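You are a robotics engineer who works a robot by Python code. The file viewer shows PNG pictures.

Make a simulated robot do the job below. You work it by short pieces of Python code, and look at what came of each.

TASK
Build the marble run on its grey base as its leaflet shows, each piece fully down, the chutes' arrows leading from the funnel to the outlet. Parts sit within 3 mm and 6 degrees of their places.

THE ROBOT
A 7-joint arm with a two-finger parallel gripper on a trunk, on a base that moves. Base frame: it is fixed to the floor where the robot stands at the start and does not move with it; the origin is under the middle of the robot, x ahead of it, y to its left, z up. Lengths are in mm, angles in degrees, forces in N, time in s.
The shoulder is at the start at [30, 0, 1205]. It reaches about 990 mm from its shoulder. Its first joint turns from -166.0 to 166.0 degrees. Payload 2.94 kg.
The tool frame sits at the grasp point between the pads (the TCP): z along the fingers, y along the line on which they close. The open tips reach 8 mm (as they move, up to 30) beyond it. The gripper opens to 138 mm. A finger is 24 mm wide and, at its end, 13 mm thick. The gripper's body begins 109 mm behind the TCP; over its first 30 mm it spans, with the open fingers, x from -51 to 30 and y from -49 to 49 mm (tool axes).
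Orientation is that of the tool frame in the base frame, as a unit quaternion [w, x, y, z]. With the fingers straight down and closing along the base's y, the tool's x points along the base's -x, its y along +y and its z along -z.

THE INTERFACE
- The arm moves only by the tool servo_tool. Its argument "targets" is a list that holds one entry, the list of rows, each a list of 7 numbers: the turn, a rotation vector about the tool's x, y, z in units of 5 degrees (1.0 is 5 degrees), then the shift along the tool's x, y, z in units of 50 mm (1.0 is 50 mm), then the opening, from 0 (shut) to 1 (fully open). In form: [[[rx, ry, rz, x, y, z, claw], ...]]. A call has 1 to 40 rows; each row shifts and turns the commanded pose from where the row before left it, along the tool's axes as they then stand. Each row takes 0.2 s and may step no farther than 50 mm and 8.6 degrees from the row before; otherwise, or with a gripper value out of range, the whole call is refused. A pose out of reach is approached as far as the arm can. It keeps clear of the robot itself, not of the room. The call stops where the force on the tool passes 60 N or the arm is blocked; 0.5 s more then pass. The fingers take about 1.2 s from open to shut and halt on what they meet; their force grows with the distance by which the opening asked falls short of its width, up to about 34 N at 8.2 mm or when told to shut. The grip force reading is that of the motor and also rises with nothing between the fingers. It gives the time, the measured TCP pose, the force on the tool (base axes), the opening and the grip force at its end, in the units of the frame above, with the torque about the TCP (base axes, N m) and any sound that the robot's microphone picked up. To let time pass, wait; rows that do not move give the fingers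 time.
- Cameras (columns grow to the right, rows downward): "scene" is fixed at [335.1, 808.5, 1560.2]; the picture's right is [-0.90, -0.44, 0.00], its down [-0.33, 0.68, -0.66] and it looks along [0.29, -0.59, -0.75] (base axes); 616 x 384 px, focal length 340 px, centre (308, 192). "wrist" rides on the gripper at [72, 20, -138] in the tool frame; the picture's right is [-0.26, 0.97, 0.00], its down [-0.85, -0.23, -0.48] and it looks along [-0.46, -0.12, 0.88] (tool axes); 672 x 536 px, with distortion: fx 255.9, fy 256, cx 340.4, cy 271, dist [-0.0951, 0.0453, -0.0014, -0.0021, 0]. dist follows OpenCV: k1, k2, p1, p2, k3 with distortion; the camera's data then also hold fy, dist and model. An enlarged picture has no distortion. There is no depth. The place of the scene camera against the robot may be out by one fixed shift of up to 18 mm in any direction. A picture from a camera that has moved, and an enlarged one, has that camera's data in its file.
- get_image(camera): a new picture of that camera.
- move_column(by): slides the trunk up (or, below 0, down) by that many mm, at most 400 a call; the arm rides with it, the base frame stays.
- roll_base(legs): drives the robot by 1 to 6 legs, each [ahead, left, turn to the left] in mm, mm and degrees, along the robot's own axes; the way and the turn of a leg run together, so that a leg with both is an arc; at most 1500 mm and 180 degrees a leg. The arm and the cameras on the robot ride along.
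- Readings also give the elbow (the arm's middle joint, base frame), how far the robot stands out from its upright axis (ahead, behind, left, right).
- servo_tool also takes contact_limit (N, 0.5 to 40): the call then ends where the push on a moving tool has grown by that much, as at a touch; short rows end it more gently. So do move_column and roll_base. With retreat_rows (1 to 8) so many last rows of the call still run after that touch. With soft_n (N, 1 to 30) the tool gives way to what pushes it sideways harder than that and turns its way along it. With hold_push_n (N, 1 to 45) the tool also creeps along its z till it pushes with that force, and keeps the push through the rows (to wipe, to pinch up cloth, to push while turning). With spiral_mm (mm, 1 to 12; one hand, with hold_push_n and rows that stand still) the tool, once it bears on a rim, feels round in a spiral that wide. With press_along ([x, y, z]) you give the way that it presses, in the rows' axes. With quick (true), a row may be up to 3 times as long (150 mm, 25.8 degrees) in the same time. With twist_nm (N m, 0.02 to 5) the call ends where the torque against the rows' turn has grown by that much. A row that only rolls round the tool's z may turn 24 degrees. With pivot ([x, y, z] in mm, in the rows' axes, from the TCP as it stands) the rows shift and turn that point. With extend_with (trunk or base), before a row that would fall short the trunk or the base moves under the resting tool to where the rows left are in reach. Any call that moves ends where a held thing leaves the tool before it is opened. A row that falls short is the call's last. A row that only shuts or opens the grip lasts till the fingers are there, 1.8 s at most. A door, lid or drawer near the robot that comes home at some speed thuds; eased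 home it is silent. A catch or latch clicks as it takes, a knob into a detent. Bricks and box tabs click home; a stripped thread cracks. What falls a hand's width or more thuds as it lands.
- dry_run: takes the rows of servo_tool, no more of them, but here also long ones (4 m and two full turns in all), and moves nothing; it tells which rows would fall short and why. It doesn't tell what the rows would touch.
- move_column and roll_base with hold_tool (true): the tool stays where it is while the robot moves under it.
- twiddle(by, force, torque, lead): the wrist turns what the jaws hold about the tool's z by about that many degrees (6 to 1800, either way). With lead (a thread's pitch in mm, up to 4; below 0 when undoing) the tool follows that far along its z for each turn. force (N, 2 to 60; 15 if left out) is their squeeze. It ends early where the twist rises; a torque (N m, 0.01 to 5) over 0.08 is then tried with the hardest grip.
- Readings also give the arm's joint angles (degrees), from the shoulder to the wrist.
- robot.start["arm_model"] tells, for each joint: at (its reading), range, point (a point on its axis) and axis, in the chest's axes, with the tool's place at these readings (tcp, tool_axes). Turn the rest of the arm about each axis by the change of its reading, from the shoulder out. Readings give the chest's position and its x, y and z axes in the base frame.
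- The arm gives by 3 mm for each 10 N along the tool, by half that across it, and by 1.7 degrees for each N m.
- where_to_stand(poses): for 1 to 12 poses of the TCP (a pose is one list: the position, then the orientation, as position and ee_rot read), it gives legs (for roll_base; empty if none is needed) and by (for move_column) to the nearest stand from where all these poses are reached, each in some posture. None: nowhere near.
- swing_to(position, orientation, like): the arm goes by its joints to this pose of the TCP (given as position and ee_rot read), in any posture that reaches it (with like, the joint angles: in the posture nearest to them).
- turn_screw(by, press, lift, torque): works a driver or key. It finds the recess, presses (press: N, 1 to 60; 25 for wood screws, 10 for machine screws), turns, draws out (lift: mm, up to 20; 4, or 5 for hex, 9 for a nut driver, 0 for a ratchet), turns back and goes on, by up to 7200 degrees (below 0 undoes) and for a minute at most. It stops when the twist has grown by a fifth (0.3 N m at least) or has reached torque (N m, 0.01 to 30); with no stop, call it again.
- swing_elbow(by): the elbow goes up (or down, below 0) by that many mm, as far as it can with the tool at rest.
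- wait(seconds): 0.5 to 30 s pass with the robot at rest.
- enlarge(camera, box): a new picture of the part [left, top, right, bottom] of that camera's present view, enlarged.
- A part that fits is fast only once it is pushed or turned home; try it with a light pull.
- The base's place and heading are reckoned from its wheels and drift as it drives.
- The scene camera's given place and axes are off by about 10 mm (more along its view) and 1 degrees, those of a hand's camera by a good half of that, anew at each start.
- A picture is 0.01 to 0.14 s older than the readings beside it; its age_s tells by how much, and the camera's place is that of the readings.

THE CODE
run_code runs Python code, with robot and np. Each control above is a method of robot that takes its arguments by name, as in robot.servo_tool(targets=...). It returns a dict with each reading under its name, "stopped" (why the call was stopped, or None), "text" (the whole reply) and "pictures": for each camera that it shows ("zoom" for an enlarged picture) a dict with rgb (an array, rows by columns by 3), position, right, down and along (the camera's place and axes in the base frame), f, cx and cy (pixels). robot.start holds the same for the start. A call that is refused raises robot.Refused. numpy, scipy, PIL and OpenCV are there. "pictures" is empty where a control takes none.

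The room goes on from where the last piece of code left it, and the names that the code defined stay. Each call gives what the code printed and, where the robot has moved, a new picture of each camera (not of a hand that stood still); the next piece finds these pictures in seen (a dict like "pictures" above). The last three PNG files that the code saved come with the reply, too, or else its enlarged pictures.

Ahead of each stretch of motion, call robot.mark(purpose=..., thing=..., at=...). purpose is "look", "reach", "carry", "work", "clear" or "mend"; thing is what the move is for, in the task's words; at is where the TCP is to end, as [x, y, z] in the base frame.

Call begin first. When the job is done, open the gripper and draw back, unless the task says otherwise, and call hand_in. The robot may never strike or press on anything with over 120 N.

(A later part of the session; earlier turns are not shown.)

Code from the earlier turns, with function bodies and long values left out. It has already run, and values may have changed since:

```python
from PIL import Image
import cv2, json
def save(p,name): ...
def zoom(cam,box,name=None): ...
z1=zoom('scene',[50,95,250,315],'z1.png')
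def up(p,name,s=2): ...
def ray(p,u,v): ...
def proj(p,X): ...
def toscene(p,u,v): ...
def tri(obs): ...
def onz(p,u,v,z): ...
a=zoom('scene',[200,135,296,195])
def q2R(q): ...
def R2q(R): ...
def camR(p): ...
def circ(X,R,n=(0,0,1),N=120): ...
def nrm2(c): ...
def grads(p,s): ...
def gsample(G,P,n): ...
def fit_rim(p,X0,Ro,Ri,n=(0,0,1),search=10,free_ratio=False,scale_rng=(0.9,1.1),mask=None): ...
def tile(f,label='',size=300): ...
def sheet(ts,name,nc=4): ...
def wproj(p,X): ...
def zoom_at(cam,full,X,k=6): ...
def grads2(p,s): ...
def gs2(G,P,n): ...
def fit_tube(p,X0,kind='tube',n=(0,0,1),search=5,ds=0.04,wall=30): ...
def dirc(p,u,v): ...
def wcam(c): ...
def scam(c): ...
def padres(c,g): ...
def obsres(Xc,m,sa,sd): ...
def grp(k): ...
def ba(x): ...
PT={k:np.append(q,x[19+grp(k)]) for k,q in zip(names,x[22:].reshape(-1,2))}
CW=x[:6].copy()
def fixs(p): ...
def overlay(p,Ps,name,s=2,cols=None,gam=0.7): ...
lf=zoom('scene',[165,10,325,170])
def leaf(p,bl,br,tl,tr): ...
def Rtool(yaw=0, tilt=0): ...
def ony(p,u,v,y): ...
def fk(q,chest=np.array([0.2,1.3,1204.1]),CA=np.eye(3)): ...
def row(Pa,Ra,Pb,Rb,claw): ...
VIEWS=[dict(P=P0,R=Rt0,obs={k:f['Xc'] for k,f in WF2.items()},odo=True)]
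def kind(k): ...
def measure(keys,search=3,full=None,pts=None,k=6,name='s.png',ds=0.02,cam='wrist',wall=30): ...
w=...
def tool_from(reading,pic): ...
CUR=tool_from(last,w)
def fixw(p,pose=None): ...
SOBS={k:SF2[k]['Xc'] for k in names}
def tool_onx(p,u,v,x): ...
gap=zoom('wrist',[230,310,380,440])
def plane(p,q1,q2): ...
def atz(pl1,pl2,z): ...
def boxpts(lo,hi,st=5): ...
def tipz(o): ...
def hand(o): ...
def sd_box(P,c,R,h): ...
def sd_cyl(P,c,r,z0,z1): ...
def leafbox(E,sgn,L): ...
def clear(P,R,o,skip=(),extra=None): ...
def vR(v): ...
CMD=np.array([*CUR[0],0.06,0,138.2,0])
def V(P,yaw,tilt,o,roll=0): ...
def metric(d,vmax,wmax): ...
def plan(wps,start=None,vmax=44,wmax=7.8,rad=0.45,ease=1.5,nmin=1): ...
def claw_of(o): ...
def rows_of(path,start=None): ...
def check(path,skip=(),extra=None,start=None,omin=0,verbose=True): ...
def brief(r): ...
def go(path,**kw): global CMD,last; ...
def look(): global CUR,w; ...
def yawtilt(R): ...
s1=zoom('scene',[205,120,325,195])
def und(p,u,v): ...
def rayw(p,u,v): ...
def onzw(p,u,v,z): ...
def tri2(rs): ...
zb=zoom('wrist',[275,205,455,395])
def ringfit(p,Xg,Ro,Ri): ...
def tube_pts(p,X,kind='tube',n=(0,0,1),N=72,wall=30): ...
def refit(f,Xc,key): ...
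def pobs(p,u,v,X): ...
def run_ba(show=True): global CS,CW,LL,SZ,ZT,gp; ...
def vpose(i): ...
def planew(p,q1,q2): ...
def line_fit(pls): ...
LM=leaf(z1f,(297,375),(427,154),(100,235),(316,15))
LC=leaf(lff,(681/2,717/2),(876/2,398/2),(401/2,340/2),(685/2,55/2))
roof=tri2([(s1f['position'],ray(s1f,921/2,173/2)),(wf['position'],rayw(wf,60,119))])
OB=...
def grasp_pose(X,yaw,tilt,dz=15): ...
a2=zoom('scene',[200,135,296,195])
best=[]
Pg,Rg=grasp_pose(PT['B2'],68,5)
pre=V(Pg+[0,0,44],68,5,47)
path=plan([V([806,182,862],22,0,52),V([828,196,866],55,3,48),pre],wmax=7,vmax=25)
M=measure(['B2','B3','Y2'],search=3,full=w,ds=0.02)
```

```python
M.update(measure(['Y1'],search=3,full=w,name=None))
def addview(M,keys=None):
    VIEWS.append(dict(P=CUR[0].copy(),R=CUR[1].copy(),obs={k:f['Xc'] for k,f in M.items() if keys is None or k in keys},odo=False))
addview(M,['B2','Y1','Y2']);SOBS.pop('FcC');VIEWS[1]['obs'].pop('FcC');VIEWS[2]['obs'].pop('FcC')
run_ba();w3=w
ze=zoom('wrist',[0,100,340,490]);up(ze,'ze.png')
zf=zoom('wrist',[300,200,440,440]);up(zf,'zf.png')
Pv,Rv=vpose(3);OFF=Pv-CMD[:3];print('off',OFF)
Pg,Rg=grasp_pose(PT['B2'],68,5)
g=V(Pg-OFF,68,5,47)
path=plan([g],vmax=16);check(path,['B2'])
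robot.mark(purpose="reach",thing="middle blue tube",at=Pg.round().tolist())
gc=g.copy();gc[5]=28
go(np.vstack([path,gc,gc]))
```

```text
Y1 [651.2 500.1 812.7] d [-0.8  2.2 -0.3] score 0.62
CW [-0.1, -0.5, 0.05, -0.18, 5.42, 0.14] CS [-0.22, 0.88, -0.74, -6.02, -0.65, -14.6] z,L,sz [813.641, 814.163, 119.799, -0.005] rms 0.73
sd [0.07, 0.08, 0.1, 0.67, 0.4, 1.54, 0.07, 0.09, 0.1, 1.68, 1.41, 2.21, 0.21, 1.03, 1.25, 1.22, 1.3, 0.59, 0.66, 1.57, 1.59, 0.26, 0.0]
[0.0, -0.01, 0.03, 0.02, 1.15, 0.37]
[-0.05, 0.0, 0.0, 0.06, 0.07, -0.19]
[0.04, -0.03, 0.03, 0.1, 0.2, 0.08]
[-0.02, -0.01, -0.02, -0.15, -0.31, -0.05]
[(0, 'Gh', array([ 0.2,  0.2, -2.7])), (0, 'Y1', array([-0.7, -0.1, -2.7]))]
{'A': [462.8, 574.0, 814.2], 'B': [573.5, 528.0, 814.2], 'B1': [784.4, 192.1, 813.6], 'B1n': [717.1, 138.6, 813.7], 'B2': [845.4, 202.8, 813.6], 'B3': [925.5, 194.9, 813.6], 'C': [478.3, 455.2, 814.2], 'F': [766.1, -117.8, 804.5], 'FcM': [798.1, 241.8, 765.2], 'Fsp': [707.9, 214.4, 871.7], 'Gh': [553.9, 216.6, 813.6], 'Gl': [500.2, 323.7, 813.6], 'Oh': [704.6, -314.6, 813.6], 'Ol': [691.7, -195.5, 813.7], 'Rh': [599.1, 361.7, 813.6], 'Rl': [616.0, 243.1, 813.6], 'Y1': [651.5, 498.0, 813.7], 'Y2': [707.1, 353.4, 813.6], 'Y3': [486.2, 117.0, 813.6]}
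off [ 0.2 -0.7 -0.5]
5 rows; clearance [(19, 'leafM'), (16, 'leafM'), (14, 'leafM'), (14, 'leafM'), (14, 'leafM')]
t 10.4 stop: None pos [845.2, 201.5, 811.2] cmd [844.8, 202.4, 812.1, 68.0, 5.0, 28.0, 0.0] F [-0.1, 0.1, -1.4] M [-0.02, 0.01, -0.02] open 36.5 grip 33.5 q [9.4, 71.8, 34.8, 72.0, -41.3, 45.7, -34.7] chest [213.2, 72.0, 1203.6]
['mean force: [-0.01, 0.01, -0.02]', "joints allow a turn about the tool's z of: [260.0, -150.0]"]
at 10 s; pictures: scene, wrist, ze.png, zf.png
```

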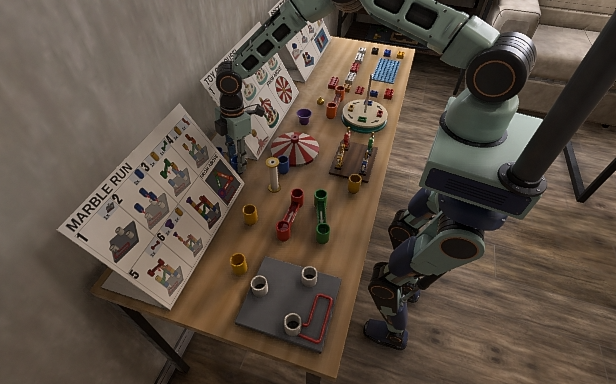

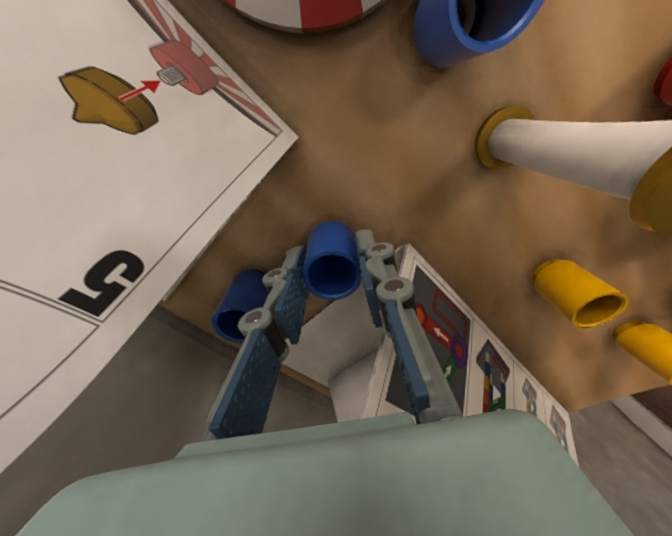

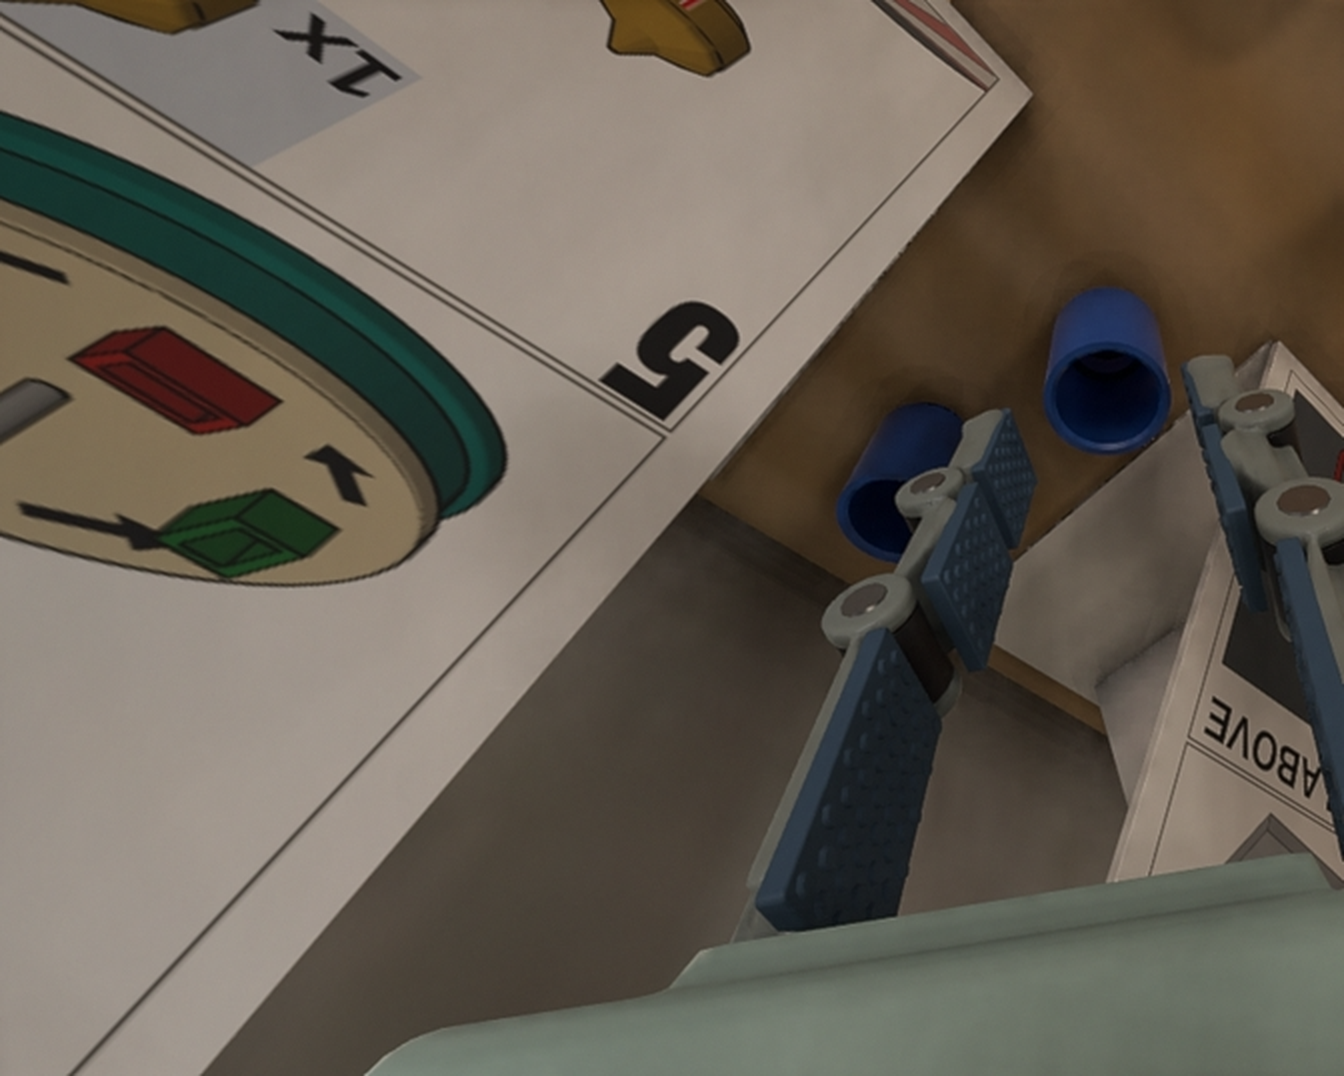

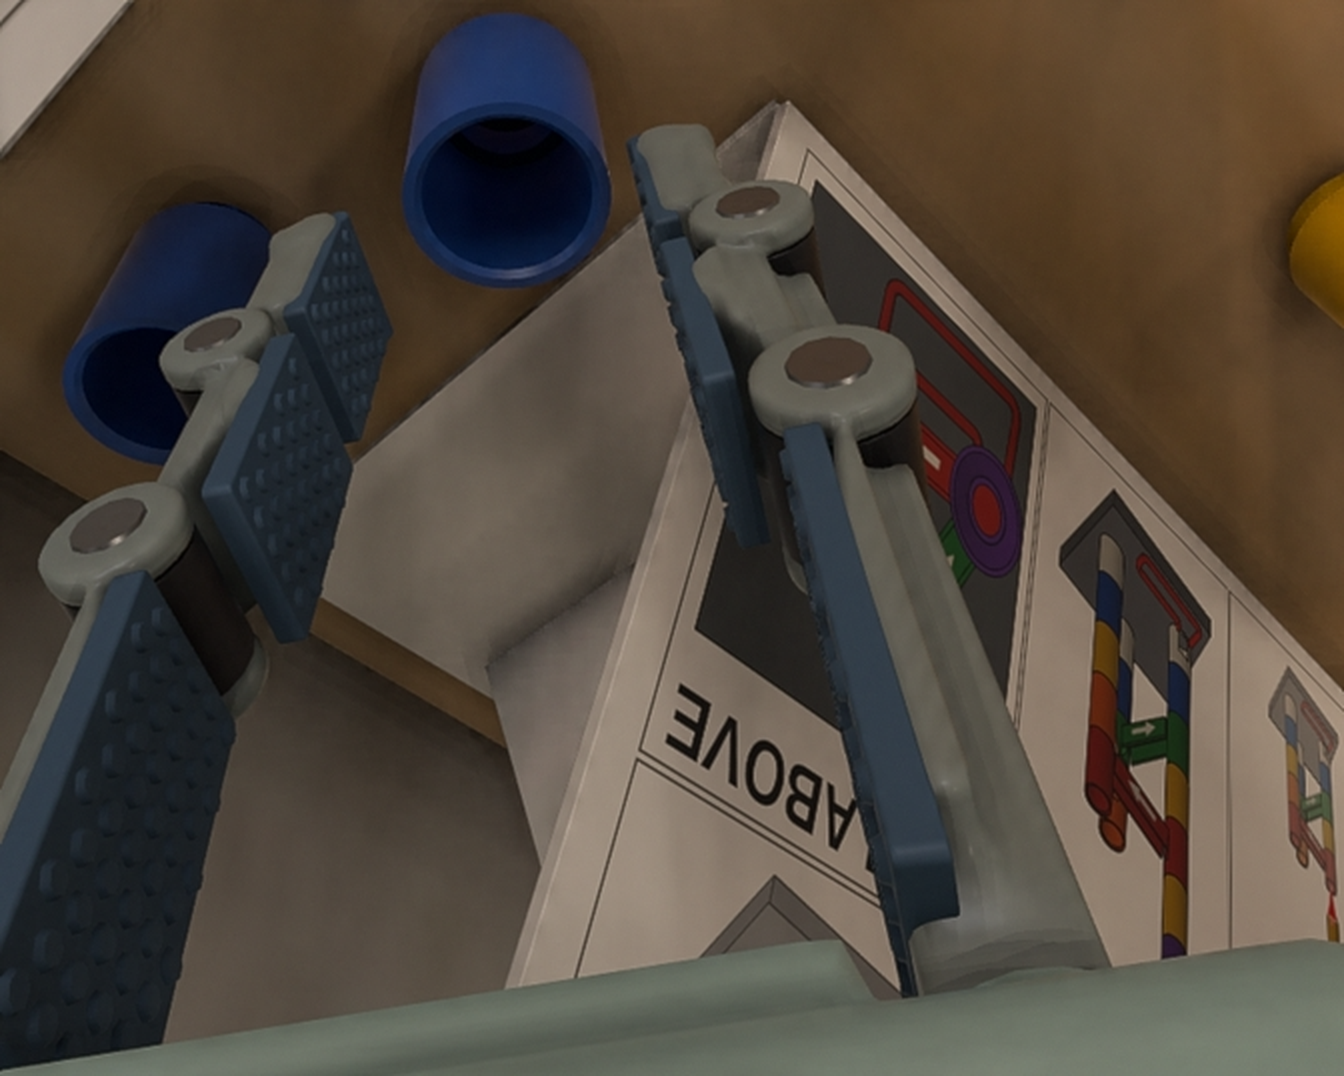

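```python
look()
M=measure(['B2'],search=2,full=w,ds=0.02)
def in_tool(f): 
    cp,cR=wcam(CW);return cp+cR@(f['Xc']*(1+SZ))
HELD=in_tool(M['B2']);HN=CUR[1].T@[0,0,1];print('held',HELD,'axis',HN.round(3).tolist())
zef,zff=fixw(ze,vpose(3)),fixw(zf,vpose(3));zbf=fixw(zb,vpose(2));gapf=fixw(gap,vpose(1));z1f=fixs(z1)
CE=line_fit([plane(zef,(1032/2,94/2),(203/2,1074/2)),plane(zbf,(247/2,181/2),(220/2,1070/2)),plane(gapf,(381/2,287/2),(408/2,1003/2)),plane(fixs(lf),(681/2,717/2),(401/2,340/2))])
ME=line_fit([plane(gapf,(684/2,177/2),(784/2,940/2)),plane(z1f,(427,154),(316,15)),plane(zbf,(967/2,57/2),(1310/2,1070/2)),plane(zff,(789/2,102/2),(520/2,988/2))])
print(tri([(zef,1032/2,94/2),(zbf,247/2,181/2)]))
def mkbox(E,sgn,L):
    b_=leafbox(E,sgn,L);return (E[0]/2+E[1]/2+b_[1][:,0]*212,b_[1],np.array([212,b_[2][1],3]))
bm=mkbox(ME,1,LM);bc=mkbox(CE,-1,LC)
def tube_cloud(c,n,h=46,r=18.5):
    return np.vstack([circ(c-n*z,r,n,24) for z in np.linspace(0,h,8)]+[circ(c-n*(h+7),15,n,24)])
def place_pose(Xrim,yaw,tilt,gap,o=28,roll=0,held=None,h=46):
    v=V([0,0,0],yaw,tilt,o,roll);v[:3]=np.array(Xrim)+[0,0,h+gap]-vR(v)@(HELD if held is None else held);return v
OB.pop('B2');EX=tube_cloud(HELD,HN)
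pre=place_pose(PT['A'],68,5,17)
path=plan([V([843,202,880],68,5,28),V([790,262,915],68,5,28),V(pre[:3]+[25,-22,38],68,5,28),pre]);check(path,['table'],EX,omin=37);print(path)
print(robot.dry_run(targets=[rows_of(path)])['text'])
```

```text
tool [844.8 201.6 812.1] -cmd [-0.  -0.8 -0. ] [68.08, 5.07, 0.03] cp [  72.6   20.7 -140.8]
B2 [845.7 203.2 813.2] d [ 0.3  0.5 -0.4] score 0.48
held [-1.6 -0.1 -1.6] axis [-0.088, -0.0, -0.996]
[810.5 131.7 760. ] [-0.6  0.4  1.  -0.9]
[ 961.  151. 1020.] [-0.7  1.3 -0.6 -0.1]
[795.4 241.5 760. ] [ 0.2 -0.2 -0.  -0. ]
[ 942.   261.6 1020. ] [ 0.8 -1.1  1.1 -1.2]
(array([817.1, 131.9, 763.9]), array([0.1, 0.1]))
16 rows; clearance [(17, 'leafM'), (16, 'leafM'), (10, 'leafM'), (13, 'leafM'), (32, 'leafM'), (52, 'Y2'), (50, 'Y2'), (50, 'Y2'), (52, 'Y2'), (57, 'Rh'), (60, 'B'), (49, 'B'), (49, 'B'), (42, 'A'), (20, 'A'), (10, 'A')]
[[844.4 202.3 826.1  68.    5.   28.    0. ]
 [840.8 205.1 864.1  68.    5.   28.    0. ]
 [821.8 226.  893.8  68.    5.   28.    0. ]
 [795.5 255.1 908.7  68.    5.   28.    0. ]
 [766.3 284.6 914.8  68.    5.   28.    0. ]
 [735.9 313.6 914.7  68.    5.   28.    0. ]
 [705.5 342.6 914.6  68.    5.   28.    0. ]
 [675.  371.6 914.4  68.    5.   28.    0. ]
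 [644.6 400.6 914.3  68.    5.   28.    0. ]
 [614.2 429.6 914.1  68.    5.   28.    0. ]
 [583.8 458.6 913.9  68.    5.   28.    0. ]
 [553.4 487.6 913.8  68.    5.   28.    0. ]
 [523.  516.6 913.6  68.    5.   28.    0. ]
 [493.  544.8 906.7  68.    5.   28.    0. ]
 [469.4 566.4 885.7  68.    5.   28.    0. ]
 [462.2 572.7 875.5  68.    5.   28.    0. ]]
every row is in reach
at 10 s; pictures: scene, wrist, s.png
```

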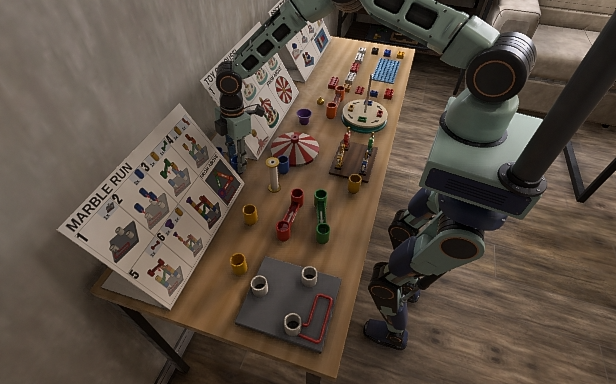

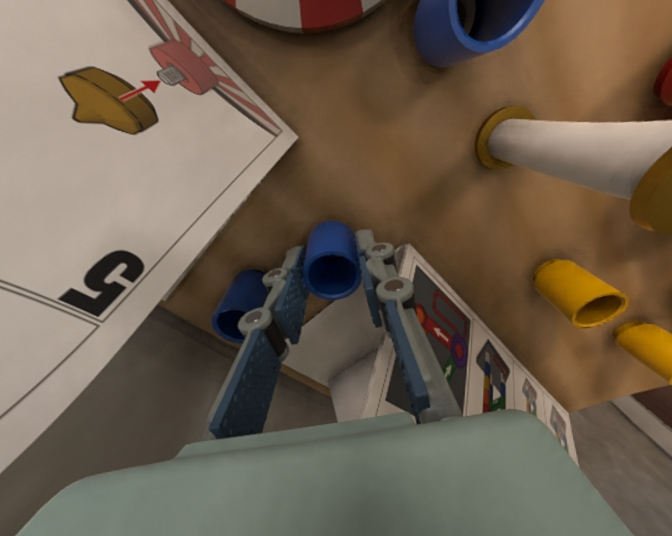

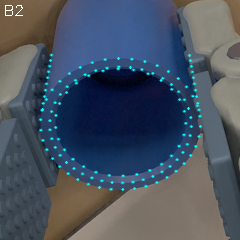

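```python
path=plan([V([838,200,875],68,5,28),V([785,250,915],68,5,28),V(pre[:3]+[18,-16,38],68,5,28),pre]);check(path,['table'],EX,omin=37)
robot.mark(purpose="carry",thing="blue tube onto the outlet post",at=(pre[:3]-[0,0,17]).round().tolist())
go(path);look()
def heldmeas(name='h.png'):
    X=CUR[0]+CUR[1]@HELD;m=measure(['held'],search=1.5,full=w,pts={'held':X},name=None)['held'];return m
mh=heldmeas();print('held',in_tool(mh))
M=measure(['A','B','C'],search=3,full=w,ds=0.01,name=None)
Ms=measure(['held','A'],search=3,pts={'held':mh['X'],'A':PT['A']},cam='scene',name=None,ds=0.001)
sheet([tile(mh,'held')]+[tile(f,k) for k,f in M.items()]+[tile(f,'s'+k) for k,f in Ms.items()],'s.png',3)
```

```text
16 rows; clearance [(17, 'leafM'), (17, 'leafM'), (14, 'leafM'), (20, 'leafM'), (41, 'spool'), (47, 'spool'), (50, 'Y2'), (50, 'Y2'), (54, 'Rh'), (54, 'Rh'), (61, 'B'), (50, 'B'), (50, 'B'), (44, 'A'), (22, 'A'), (10, 'A')]
t 14.1 stop: None pos [461.4, 574.7, 874.2] cmd [462.2, 572.7, 875.5, 68.0, 5.0, 28.0, 0.0] F [-0.1, -0.2, -0.2] M [-0.01, 0.0, -0.01] open 36.5 grip 33.1 q [-44.4, 54.4, 30.7, 95.5, -42.6, 36.8, 29.6] chest [214.1, 70.7, 1204.6]
["joints allow a turn about the tool's z of: [220.0, -220.0]"]
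tool [461.7 574.5 874.4] -cmd [-0.5  1.9 -1. ] [67.99, 5.02, -0.07] cp [  72.6   19.1 -139.5]
held [462.6 576.2 875.5] d [ 0.3  0.4 -0.7] score 0.45
held [-1.6 -0.1 -1.5]
A [461.7 574.5 813. ] d [-1.1  0.6 -1.1] score 0.33
B [572.7 528.5 812.5] d [-0.8  0.5 -1.7] score 0.48
C [477.2 455.6 812.6] d [-1.1  0.4 -1.6] score 0.46
held [466.4 571.3 864.6] d [  3.8  -4.9 -10.8] score 0.37
A [463.5 573.3 820. ] d [ 0.7 -0.7  5.9] score 0.34
at 14 s; pictures: scene, wrist, s.png
```

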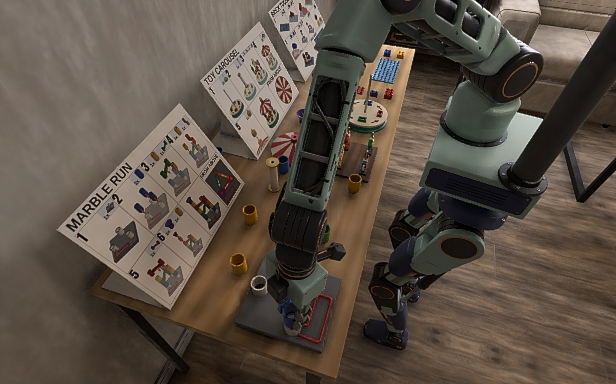

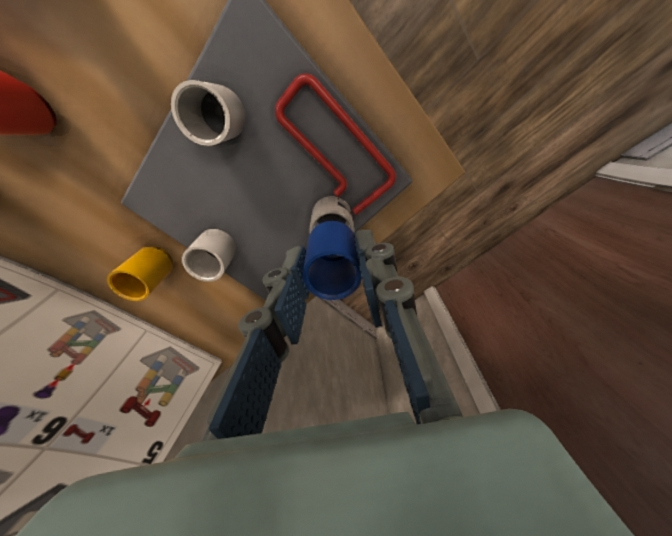

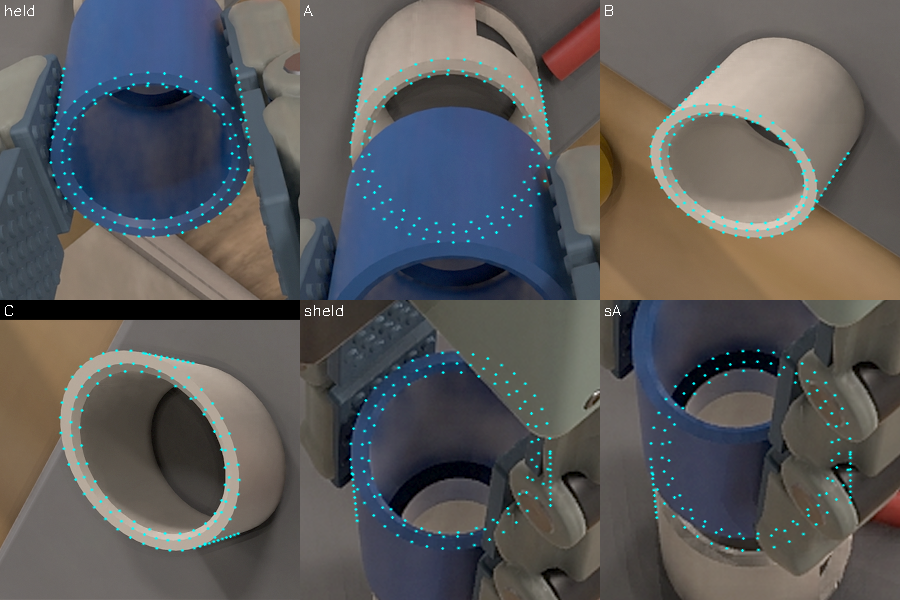

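```python
addview(M,['B','C'])
d=np.array([461.8,574.5,0])-mh['X']*[1,1,0]
base=CMD.copy()
def dz_path(d,zs):
    out=[]
    for i,z in enumerate(zs):
        v=CMD.copy();v[:3]+=np.array(d)*min(1,(i+1)/1.3)*[1,1,0]-[0,0,z];out.append(v)
    return np.array(out)
path=dz_path(d,[3,7,9,11,13,15,17,18.5,20])
robot.mark(purpose="work",thing="press blue tube into the outlet post",at=path[-1][:3].round().tolist())
r=go(path,contact_limit=10)
look();mh=heldmeas();print('held',in_tool(mh))
M=measure(['B','C'],search=3,full=w,ds=0.01,name=None)
z=zoom('scene',[255,290,335,345]);up(z,'z.png');z=zoom('wrist',[275,185,387,305]);up(z,'z2.png')
```

```text
t 16.1 stop: None pos [460.9, 571.9, 856.2] cmd [461.4, 570.9, 855.5, 68.0, 5.0, 28.0, 0.0] F [-1.9, 2.3, 3.4] M [0.05, 0.02, 0.01] open 36.5 grip 32.8 q [-45.2, 56.1, 29.2, 95.5, -43.5, 34.6, 30.3] chest [214.0, 70.6, 1204.6]
["joints allow a turn about the tool's z of: [220.0, -220.0]"]
tool [461.  572.7 856.3] -cmd [-0.4  1.7  0.8] [67.98, 5.21, -0.34] cp [  70.9   20.2 -139. ]
held [461.9 574.4 857.3] d [ 0.2  0.4 -0.6] score 0.43
held [-1.6 -0.  -1.6]
B [572.2 528.7 812.2] d [-1.3  0.6 -1.9] score 0.46
C [476.8 455.8 812.4] d [-1.5  0.6 -1.7] score 0.46
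at 16 s; pictures: scene, wrist, z.png, z2.png
```

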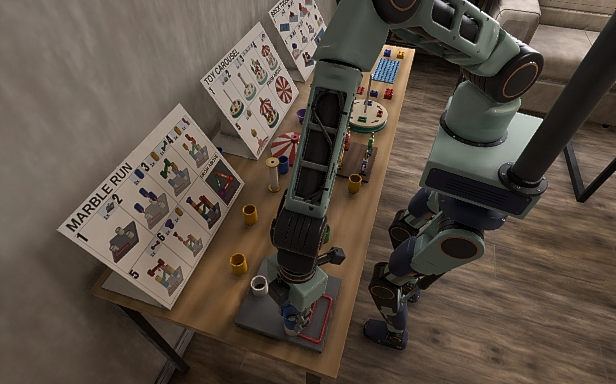

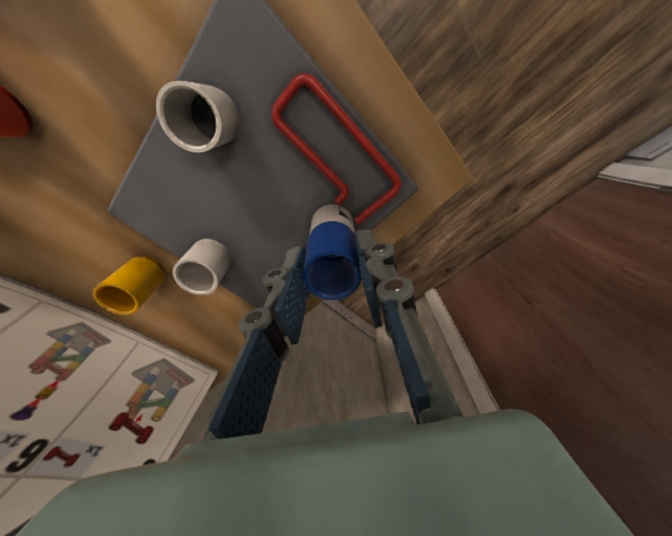

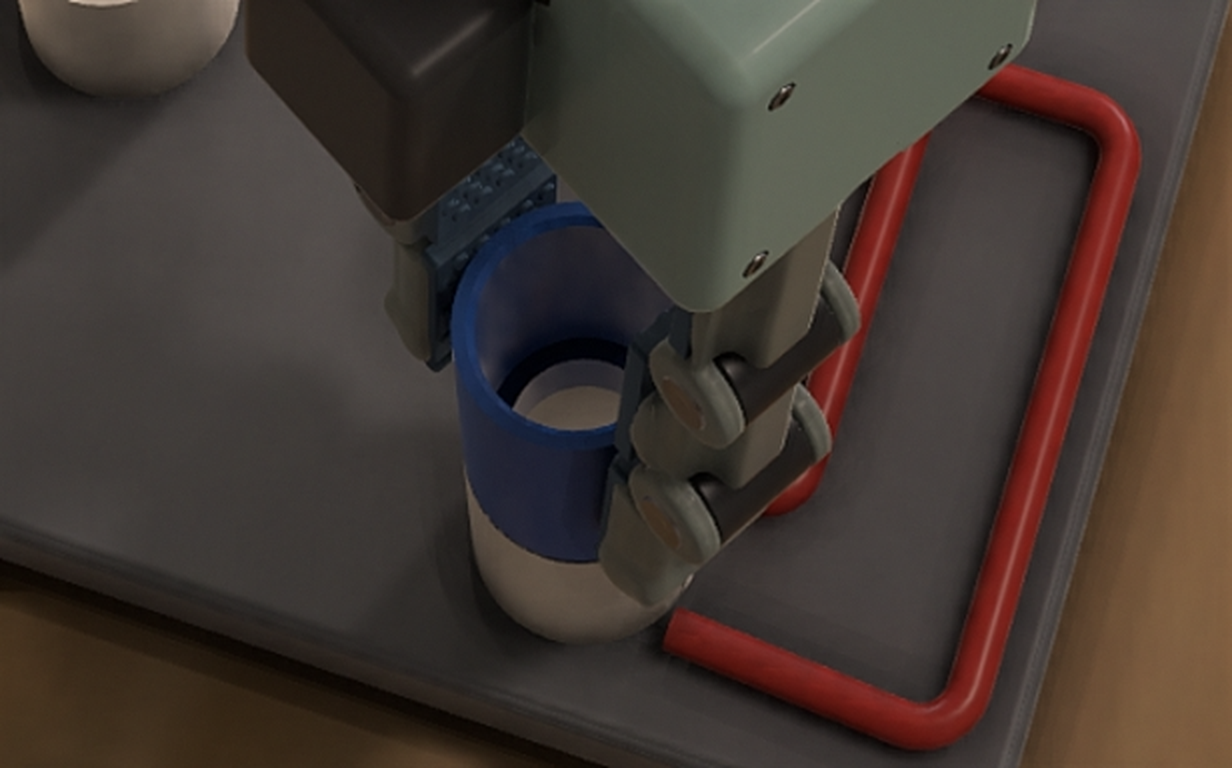

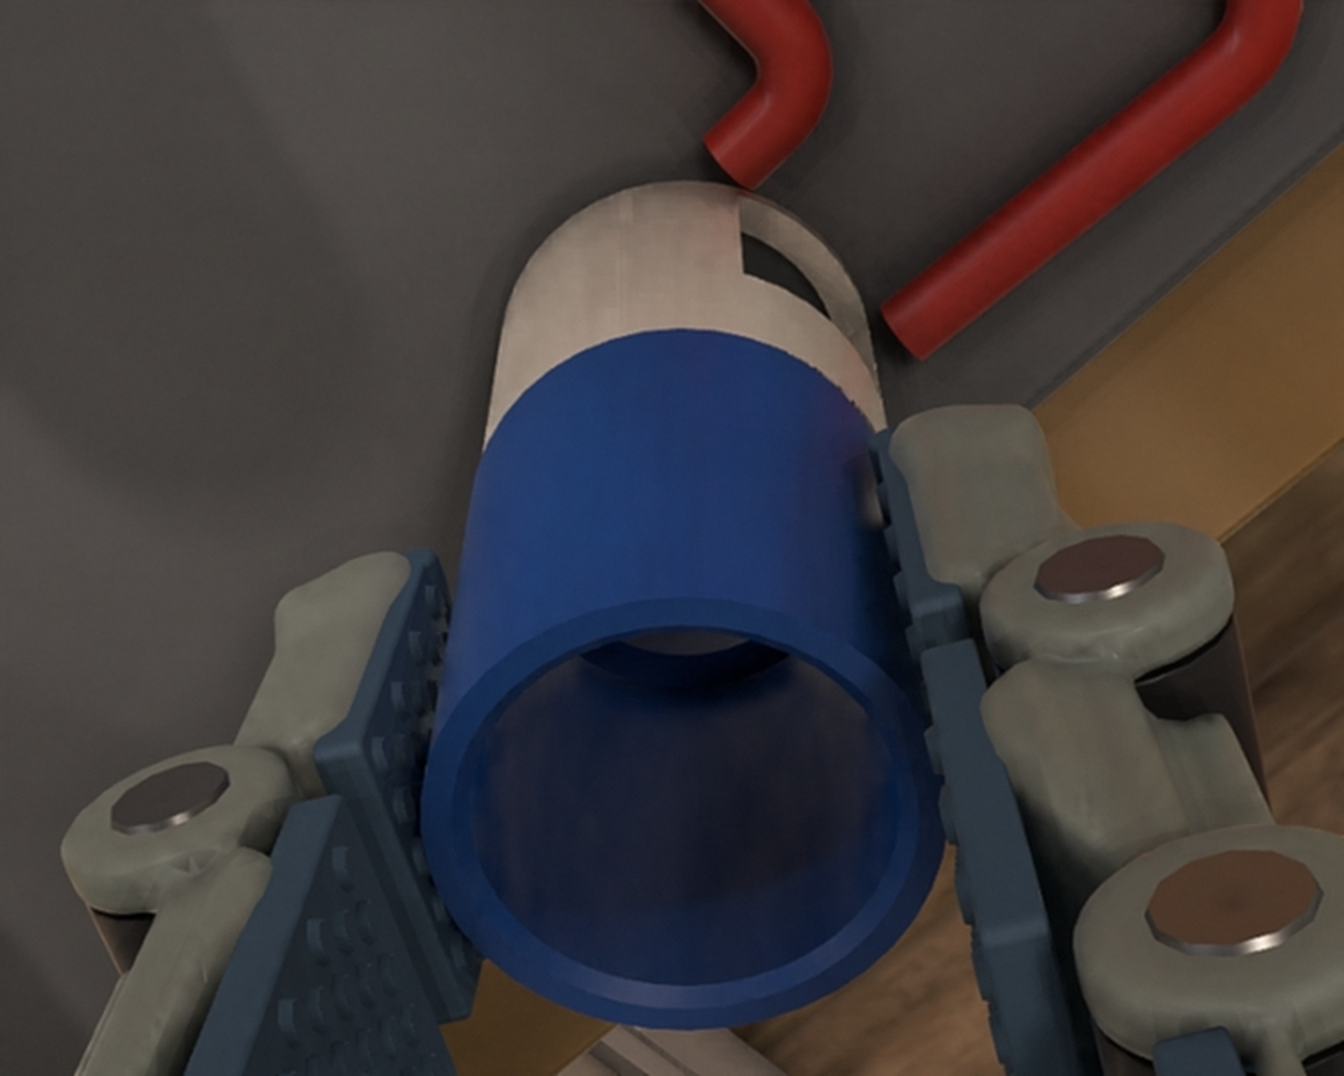

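```python
path=dz_path([-0.3,0.35,0],[1.2,2.4,3.6,3.6,3.6])
r=go(path)
look();mh=heldmeas();print('held',in_tool(mh))
M=measure(['B','C'],search=2,full=w,ds=0.01,name=None)
print('height over posts',mh['X'][2]-np.mean([f['X'][2] for f in M.values()]))
```

```text
t 17.2 stop: None pos [460.8, 572.0, 856.1] cmd [461.1, 571.3, 851.9, 68.0, 5.0, 28.0, 0.0] F [-1.6, 0.3, 11.2] M [-0.03, 0.07, -0.01] open 36.5 grip 32.7 q [-45.3, 56.2, 29.1, 95.3, -43.5, 34.8, 30.3] chest [212.6, 69.6, 1205.7]
['mean force: [-1.34, 0.55, 11.25]', "joints allow a turn about the tool's z of: [220.0, -220.0]"]
tool [460.9 572.7 856.2] -cmd [-0.2  1.4  4.3] [67.99, 5.19, -0.24] cp [  70.9   20.1 -139. ]
held [461.8 574.4 857.2] d [ 0.3  0.4 -0.7] score 0.43
held [-1.7 -0.1 -1.5]
B [572.2 528.6 812.1] d [-1.2  0.6 -2. ] score 0.46
C [476.8 455.7 812.4] d [-1.6  0.5 -1.8] score 0.46
height over posts 44.932002367735095
at 17 s; pictures: scene, wrist, 175_zoom.png, 176_zoom.png, 177_zoom.png
```

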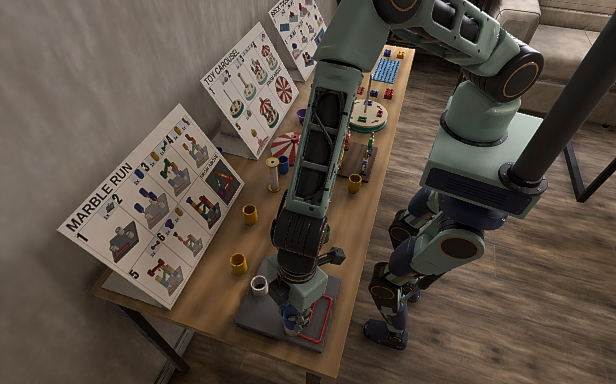

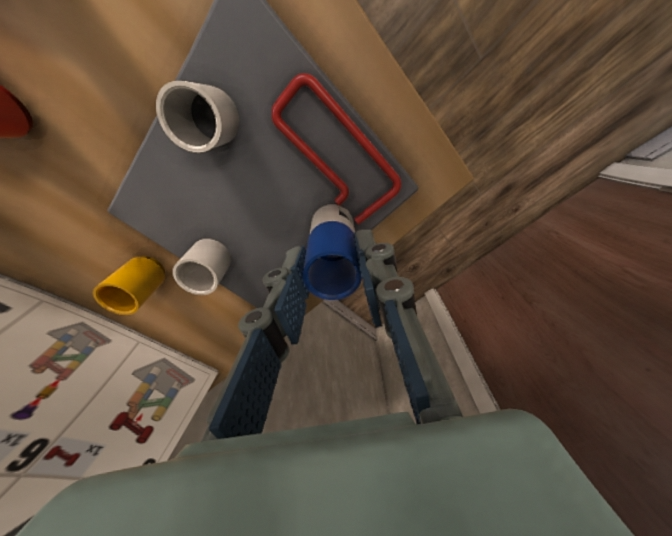

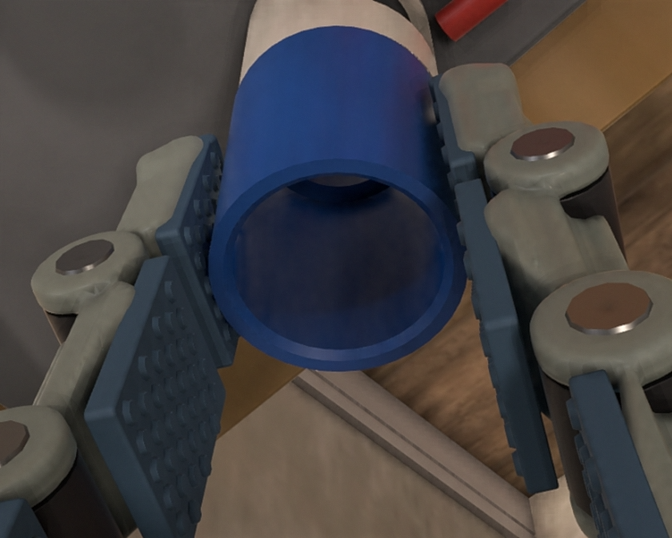

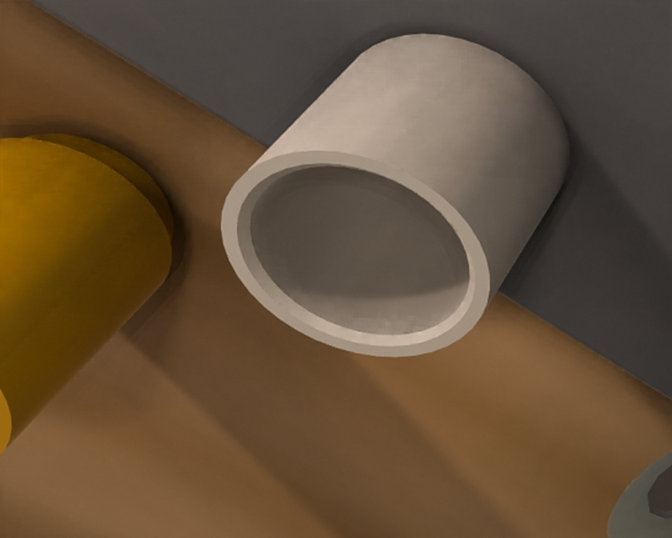

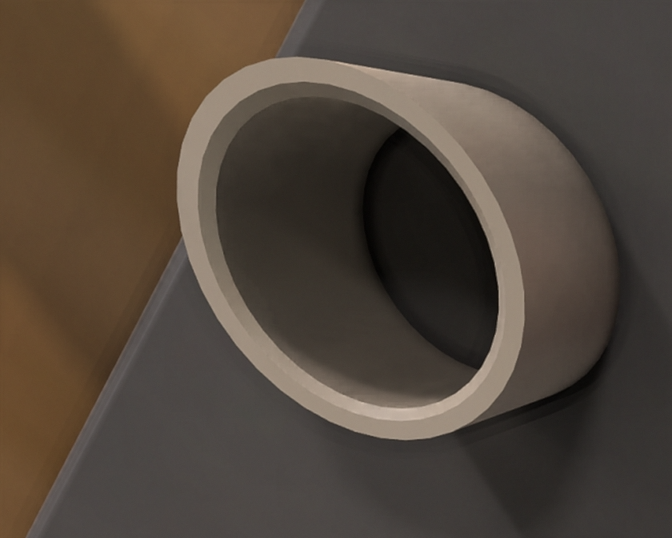

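```python
robot.mark(purpose="work",thing="light pull on the blue tube",at=(CMD[:3]+[0,0,6]).round().tolist())
path=dz_path([-0.3,0.2,0],[-3,-5.2,-6.2,-6.2,-6.2,-6.2])
r=go(path)
look();mh=heldmeas();print('held',in_tool(mh))
M=measure(['B','C'],search=2,full=w,ds=0.01,name=None)
print('height over posts',mh['X'][2]-np.mean([f['X'][2] for f in M.values()]))
z=zoom('scene',[255,290,335,345]);up(z,'z.png')
```

```text
t 18.5 stop: None pos [462.1, 572.5, 856.3] cmd [460.8, 571.5, 858.1, 68.0, 5.0, 28.0, 0.0] F [-0.6, 1.4, -0.2] M [0.1, 0.06, -0.03] open 36.5 grip 33.4 q [-45.1, 55.9, 29.2, 95.7, -43.4, 34.5, 30.3] chest [213.2, 71.3, 1205.7]
['mean force: [-1.06, 2.39, -0.45]', "joints allow a turn about the tool's z of: [220.0, -220.0]"]
tool [461.9 572.4 856.8] -cmd [ 1.1  0.9 -1.3] [68.04, 5.3, -0.2] cp [  72.6   20.1 -140.1]
held [462.8 574.1 857.9] d [ 0.2  0.4 -0.6] score 0.43
held [-1.6 -0.  -1.6]
B [573.6 528.6 812.3] d [ 0.2  0.6 -1.9] score 0.46
C [478.3 455.5 812.1] d [ 0.   0.3 -2. ] score 0.46
height over posts 45.7273730349375
at 19 s; pictures: scene, wrist, z.png
```

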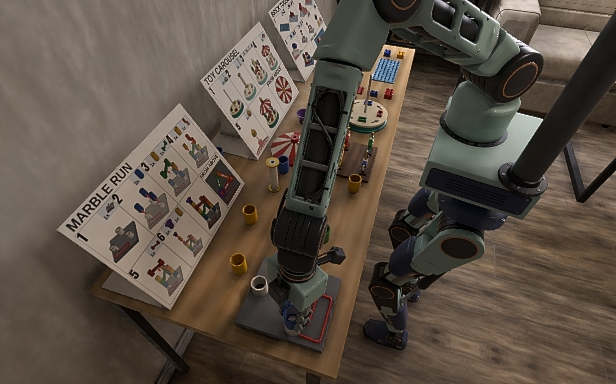

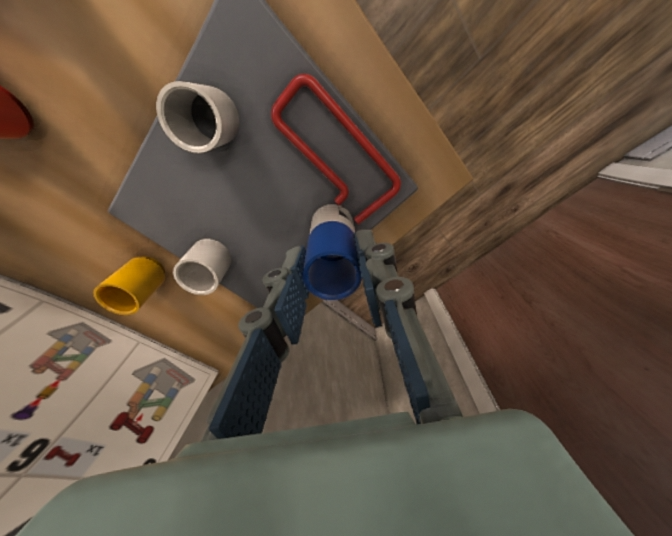

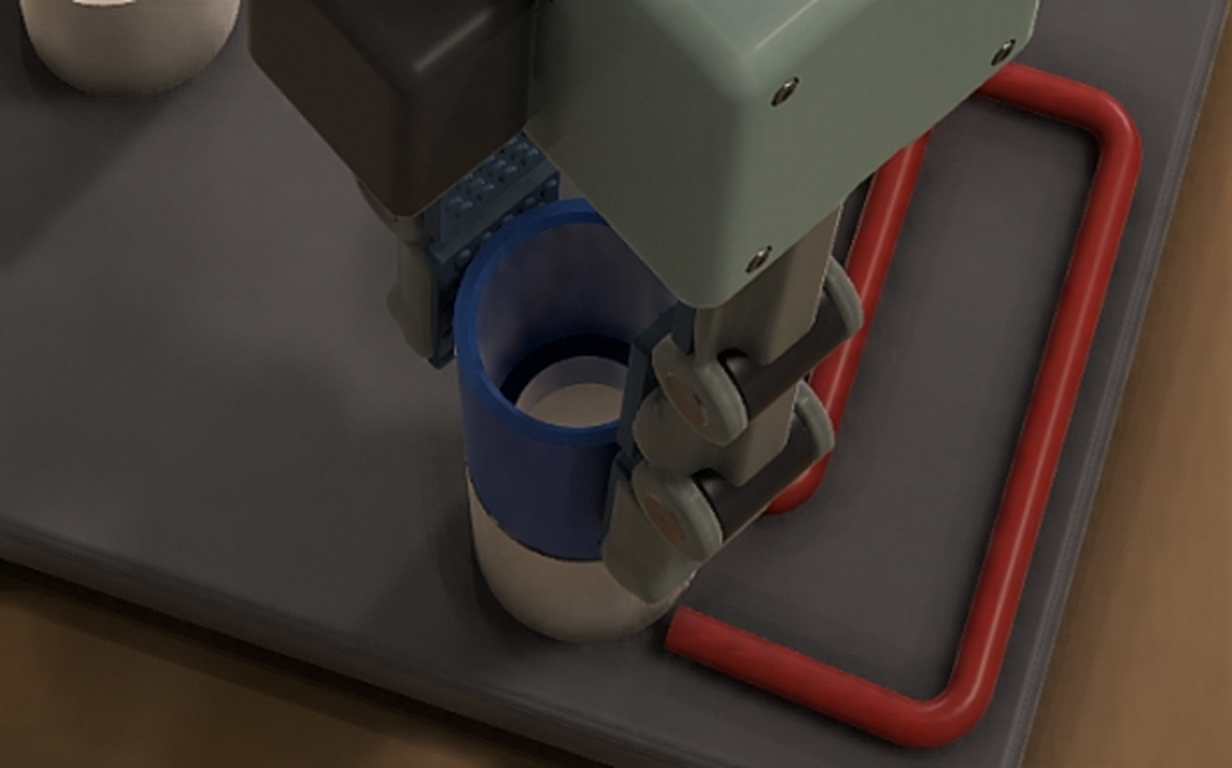

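```python
H=45.0
robot.mark(purpose="work",thing="seat the blue tube again",at=(CMD[:3]-[0,0,3]).round().tolist())
go(dz_path([-0.1,0.3,0],[1.5,3]))
TOP={'A':PT['A'][2]+H,'B':PT['B'][2],'C':PT['C'][2]}
for k in 'ABC': OB[k]=(lambda k:lambda P:sd_cyl(P,PT[k],18.5,700,TOP[k]))(k)
def release(o=50,up=1.5):
    v=CMD.copy();v[5]=o;return v
Pg,Rg=grasp_pose(PT['B1n'],85,0);pre=V(Pg+[0,0,44],85,0,50)
rel=release()
p1=plan([V(rel[:3]+[0,0,62],68,5,50),V([680,150,925],85,0,50),V(pre[:3]+[0,0,35],85,0,50),pre],start=rel)
path=np.vstack([rel,p1]);check(path,omin=37);print(robot.dry_run(targets=[rows_of(path)])['text'])
robot.mark(purpose="clear",thing="blue tube on the outlet post",at=(rel[:3]+[0,0,60]).round().tolist())
go(path[:1])
robot.mark(purpose="reach",thing="blue tube by the carousel roof",at=Pg.round().tolist())
go(path[1:]);look()
M=measure(['B1n','Y2','Rl','Rh'],search=3,full=w,ds=0.02)
```

```text
t 19.1 stop: None pos [460.8, 572.5, 857.0] cmd [460.7, 571.8, 855.1, 68.0, 5.0, 28.0, 0.0] F [-0.6, 0.2, 3.8] M [0.0, 0.04, 0.0] open 36.5 grip 33.0 q [-45.4, 56.0, 29.1, 95.4, -43.5, 34.7, 30.4] chest [213.5, 69.9, 1203.6]
["joints allow a turn about the tool's z of: [220.0, -220.0]"]
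17 rows; clearance [(-1, 'A'), (5, 'A'), (3, 'A'), (19, 'A'), (34, 'A'), (62, 'A'), (75, 'C'), (76, 'Rh'), (77, 'Rh'), (79, 'Rh'), (52, 'spool'), (27, 'spool'), (22, 'spool'), (22, 'spool'), (33, 'spool'), (27, 'B1n'), (14, 'B1n')]
every row is in reach
t 19.9 stop: None pos [461.4, 570.8, 855.8] cmd [460.7, 571.8, 855.1, 68.0, 5.0, 50.0, 0.0] F [-0.6, 0.3, 0.5] M [-0.01, -0.01, 0.02] open 50.4 grip 0.1 q [-45.4, 56.1, 29.0, 95.5, -43.5, 34.6, 30.4] chest [213.7, 70.3, 1203.5]
['mean force: [-0.43, -0.18, 1.31]', "joints allow a turn about the tool's z of: [220.0, -220.0]"]
t 23.6 stop: None pos [717.2, 136.9, 854.6] cmd [717.1, 138.6, 855.7, 85.0, 0.0, 50.0, 0.0] F [0.5, -0.4, 0.6] M [0.03, 0.0, 0.0] open 50.4 grip 0.1 q [18.5, 54.0, 34.0, 105.3, -49.1, 36.6, -38.7] chest [213.6, 70.3, 1204.0]
["joints allow a turn about the tool's z of: [300.0, -150.0]"]
tool [717.2 136.9 855.1] -cmd [ 0.1 -1.7 -0.5] [84.86, 0.15, -0.13] cp [  72.3   19.9 -140.2]
B1n [717.  138.2 812.6] d [-0.  -0.4 -1.1] score 0.52
Y2 [706.4 355.9 811.6] d [-0.6  2.4 -2. ] score 0.47
Rl [615.  243.  812.9] d [-1.  -0.1 -0.8] score 0.53
Rh [597.5 362.7 812.5] d [-1.5  1.  -1.1] score 0.58
at 24 s; pictures: scene, wrist, s.png
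```

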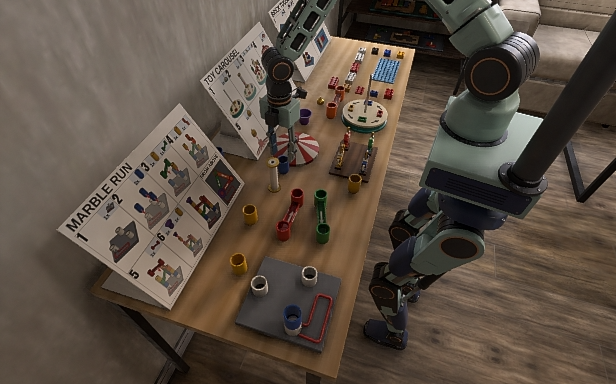

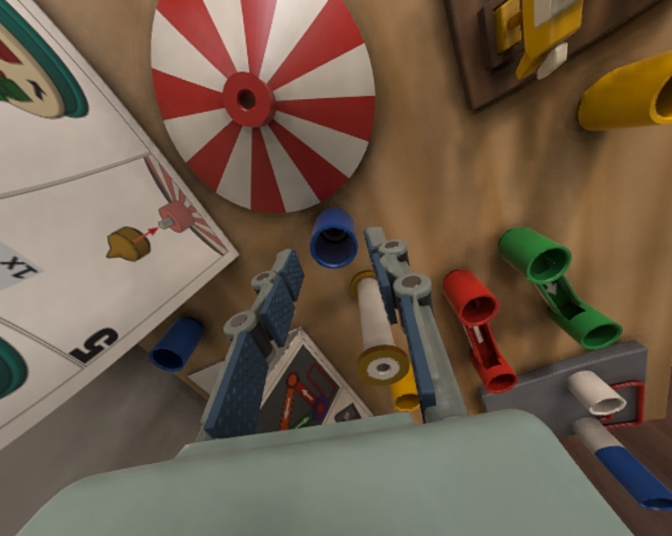

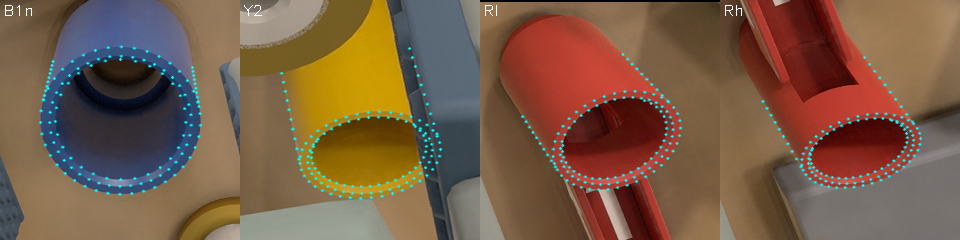

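```python
addview(M,['B1n','Rl','Rh'])
def wX(f): return CUR[0]+CUR[1]@in_tool(f)
def descend_grip(f,skip,thing,dz=15,o=28,vmax=18):
    X=wX(f);Pg=X-[0,0,dz]-CUR[1][:,2]*13
    g=CMD.copy();g[:3]+=Pg-CUR[0];print('move',Pg-CUR[0])
    path=plan([g],vmax=vmax);check(path,skip);gc=g.copy();gc[5]=o
    robot.mark(purpose="reach",thing=thing,at=Pg.round().tolist())
    return go(np.vstack([path,gc]))
def after_grip(key):
    global HELD,HN,EX
    look();m=measure([key],search=2,full=w,ds=0.02,name='h.png')[key]
    HELD=in_tool(m);HN=CUR[1].T@[0,0,1];EX=tube_cloud(HELD,HN,45);OB.pop(key,None);print('held',HELD,HN.round(3).tolist())
descend_grip(M['B1n'],['B1n'],"blue tube by the carousel roof")
after_grip('B1n')
pre=place_pose(PT['B'],85,0,17,h=H)
path=plan([V([712,138,872],85,0,28),V([640,190,905],85,0,28),V(pre[:3]+[4,-22,34],85,0,28),pre]);check(path,['table'],EX,omin=37)
```

```text
move [ -0.3   0.9 -43.7]
4 rows; clearance [(42, 'spool'), (34, 'roof'), (19, 'roof'), (14, 'roof')]
t 25.8 stop: None pos [716.5, 140.3, 811.1] cmd [716.8, 139.5, 812.0, 85.0, 0.0, 28.0, 0.0] F [0.6, -0.6, -0.5] M [0.03, -0.06, -0.05] open 36.9 grip 33.3 q [15.3, 58.8, 29.9, 103.5, -52.2, 32.5, -36.1] chest [213.7, 70.2, 1204.0]
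["joints allow a turn about the tool's z of: [300.0, -150.0]"]
tool [716.3 140.2 811.3] -cmd [-0.5  0.7 -0.6] [84.84, 0.11, -0.04] cp [  72.5   20.3 -139.7]
B1n [716.4 139.2 812.4] d [-0.6  0.7 -1.3] score 0.50
held [ 1.3 -0.1 -1.7] [-0.002, 0.001, -1.0]
13 rows; clearance [(5, 'roof'), (19, 'roof'), (22, 'spool'), (9, 'spool'), (13, 'spool'), (32, 'spool'), (44, 'Rl'), (43, 'Rh'), (43, 'Rh'), (48, 'Rh'), (43, 'B'), (22, 'B'), (10, 'B')]
at 26 s; pictures: scene, wrist, h.png
```

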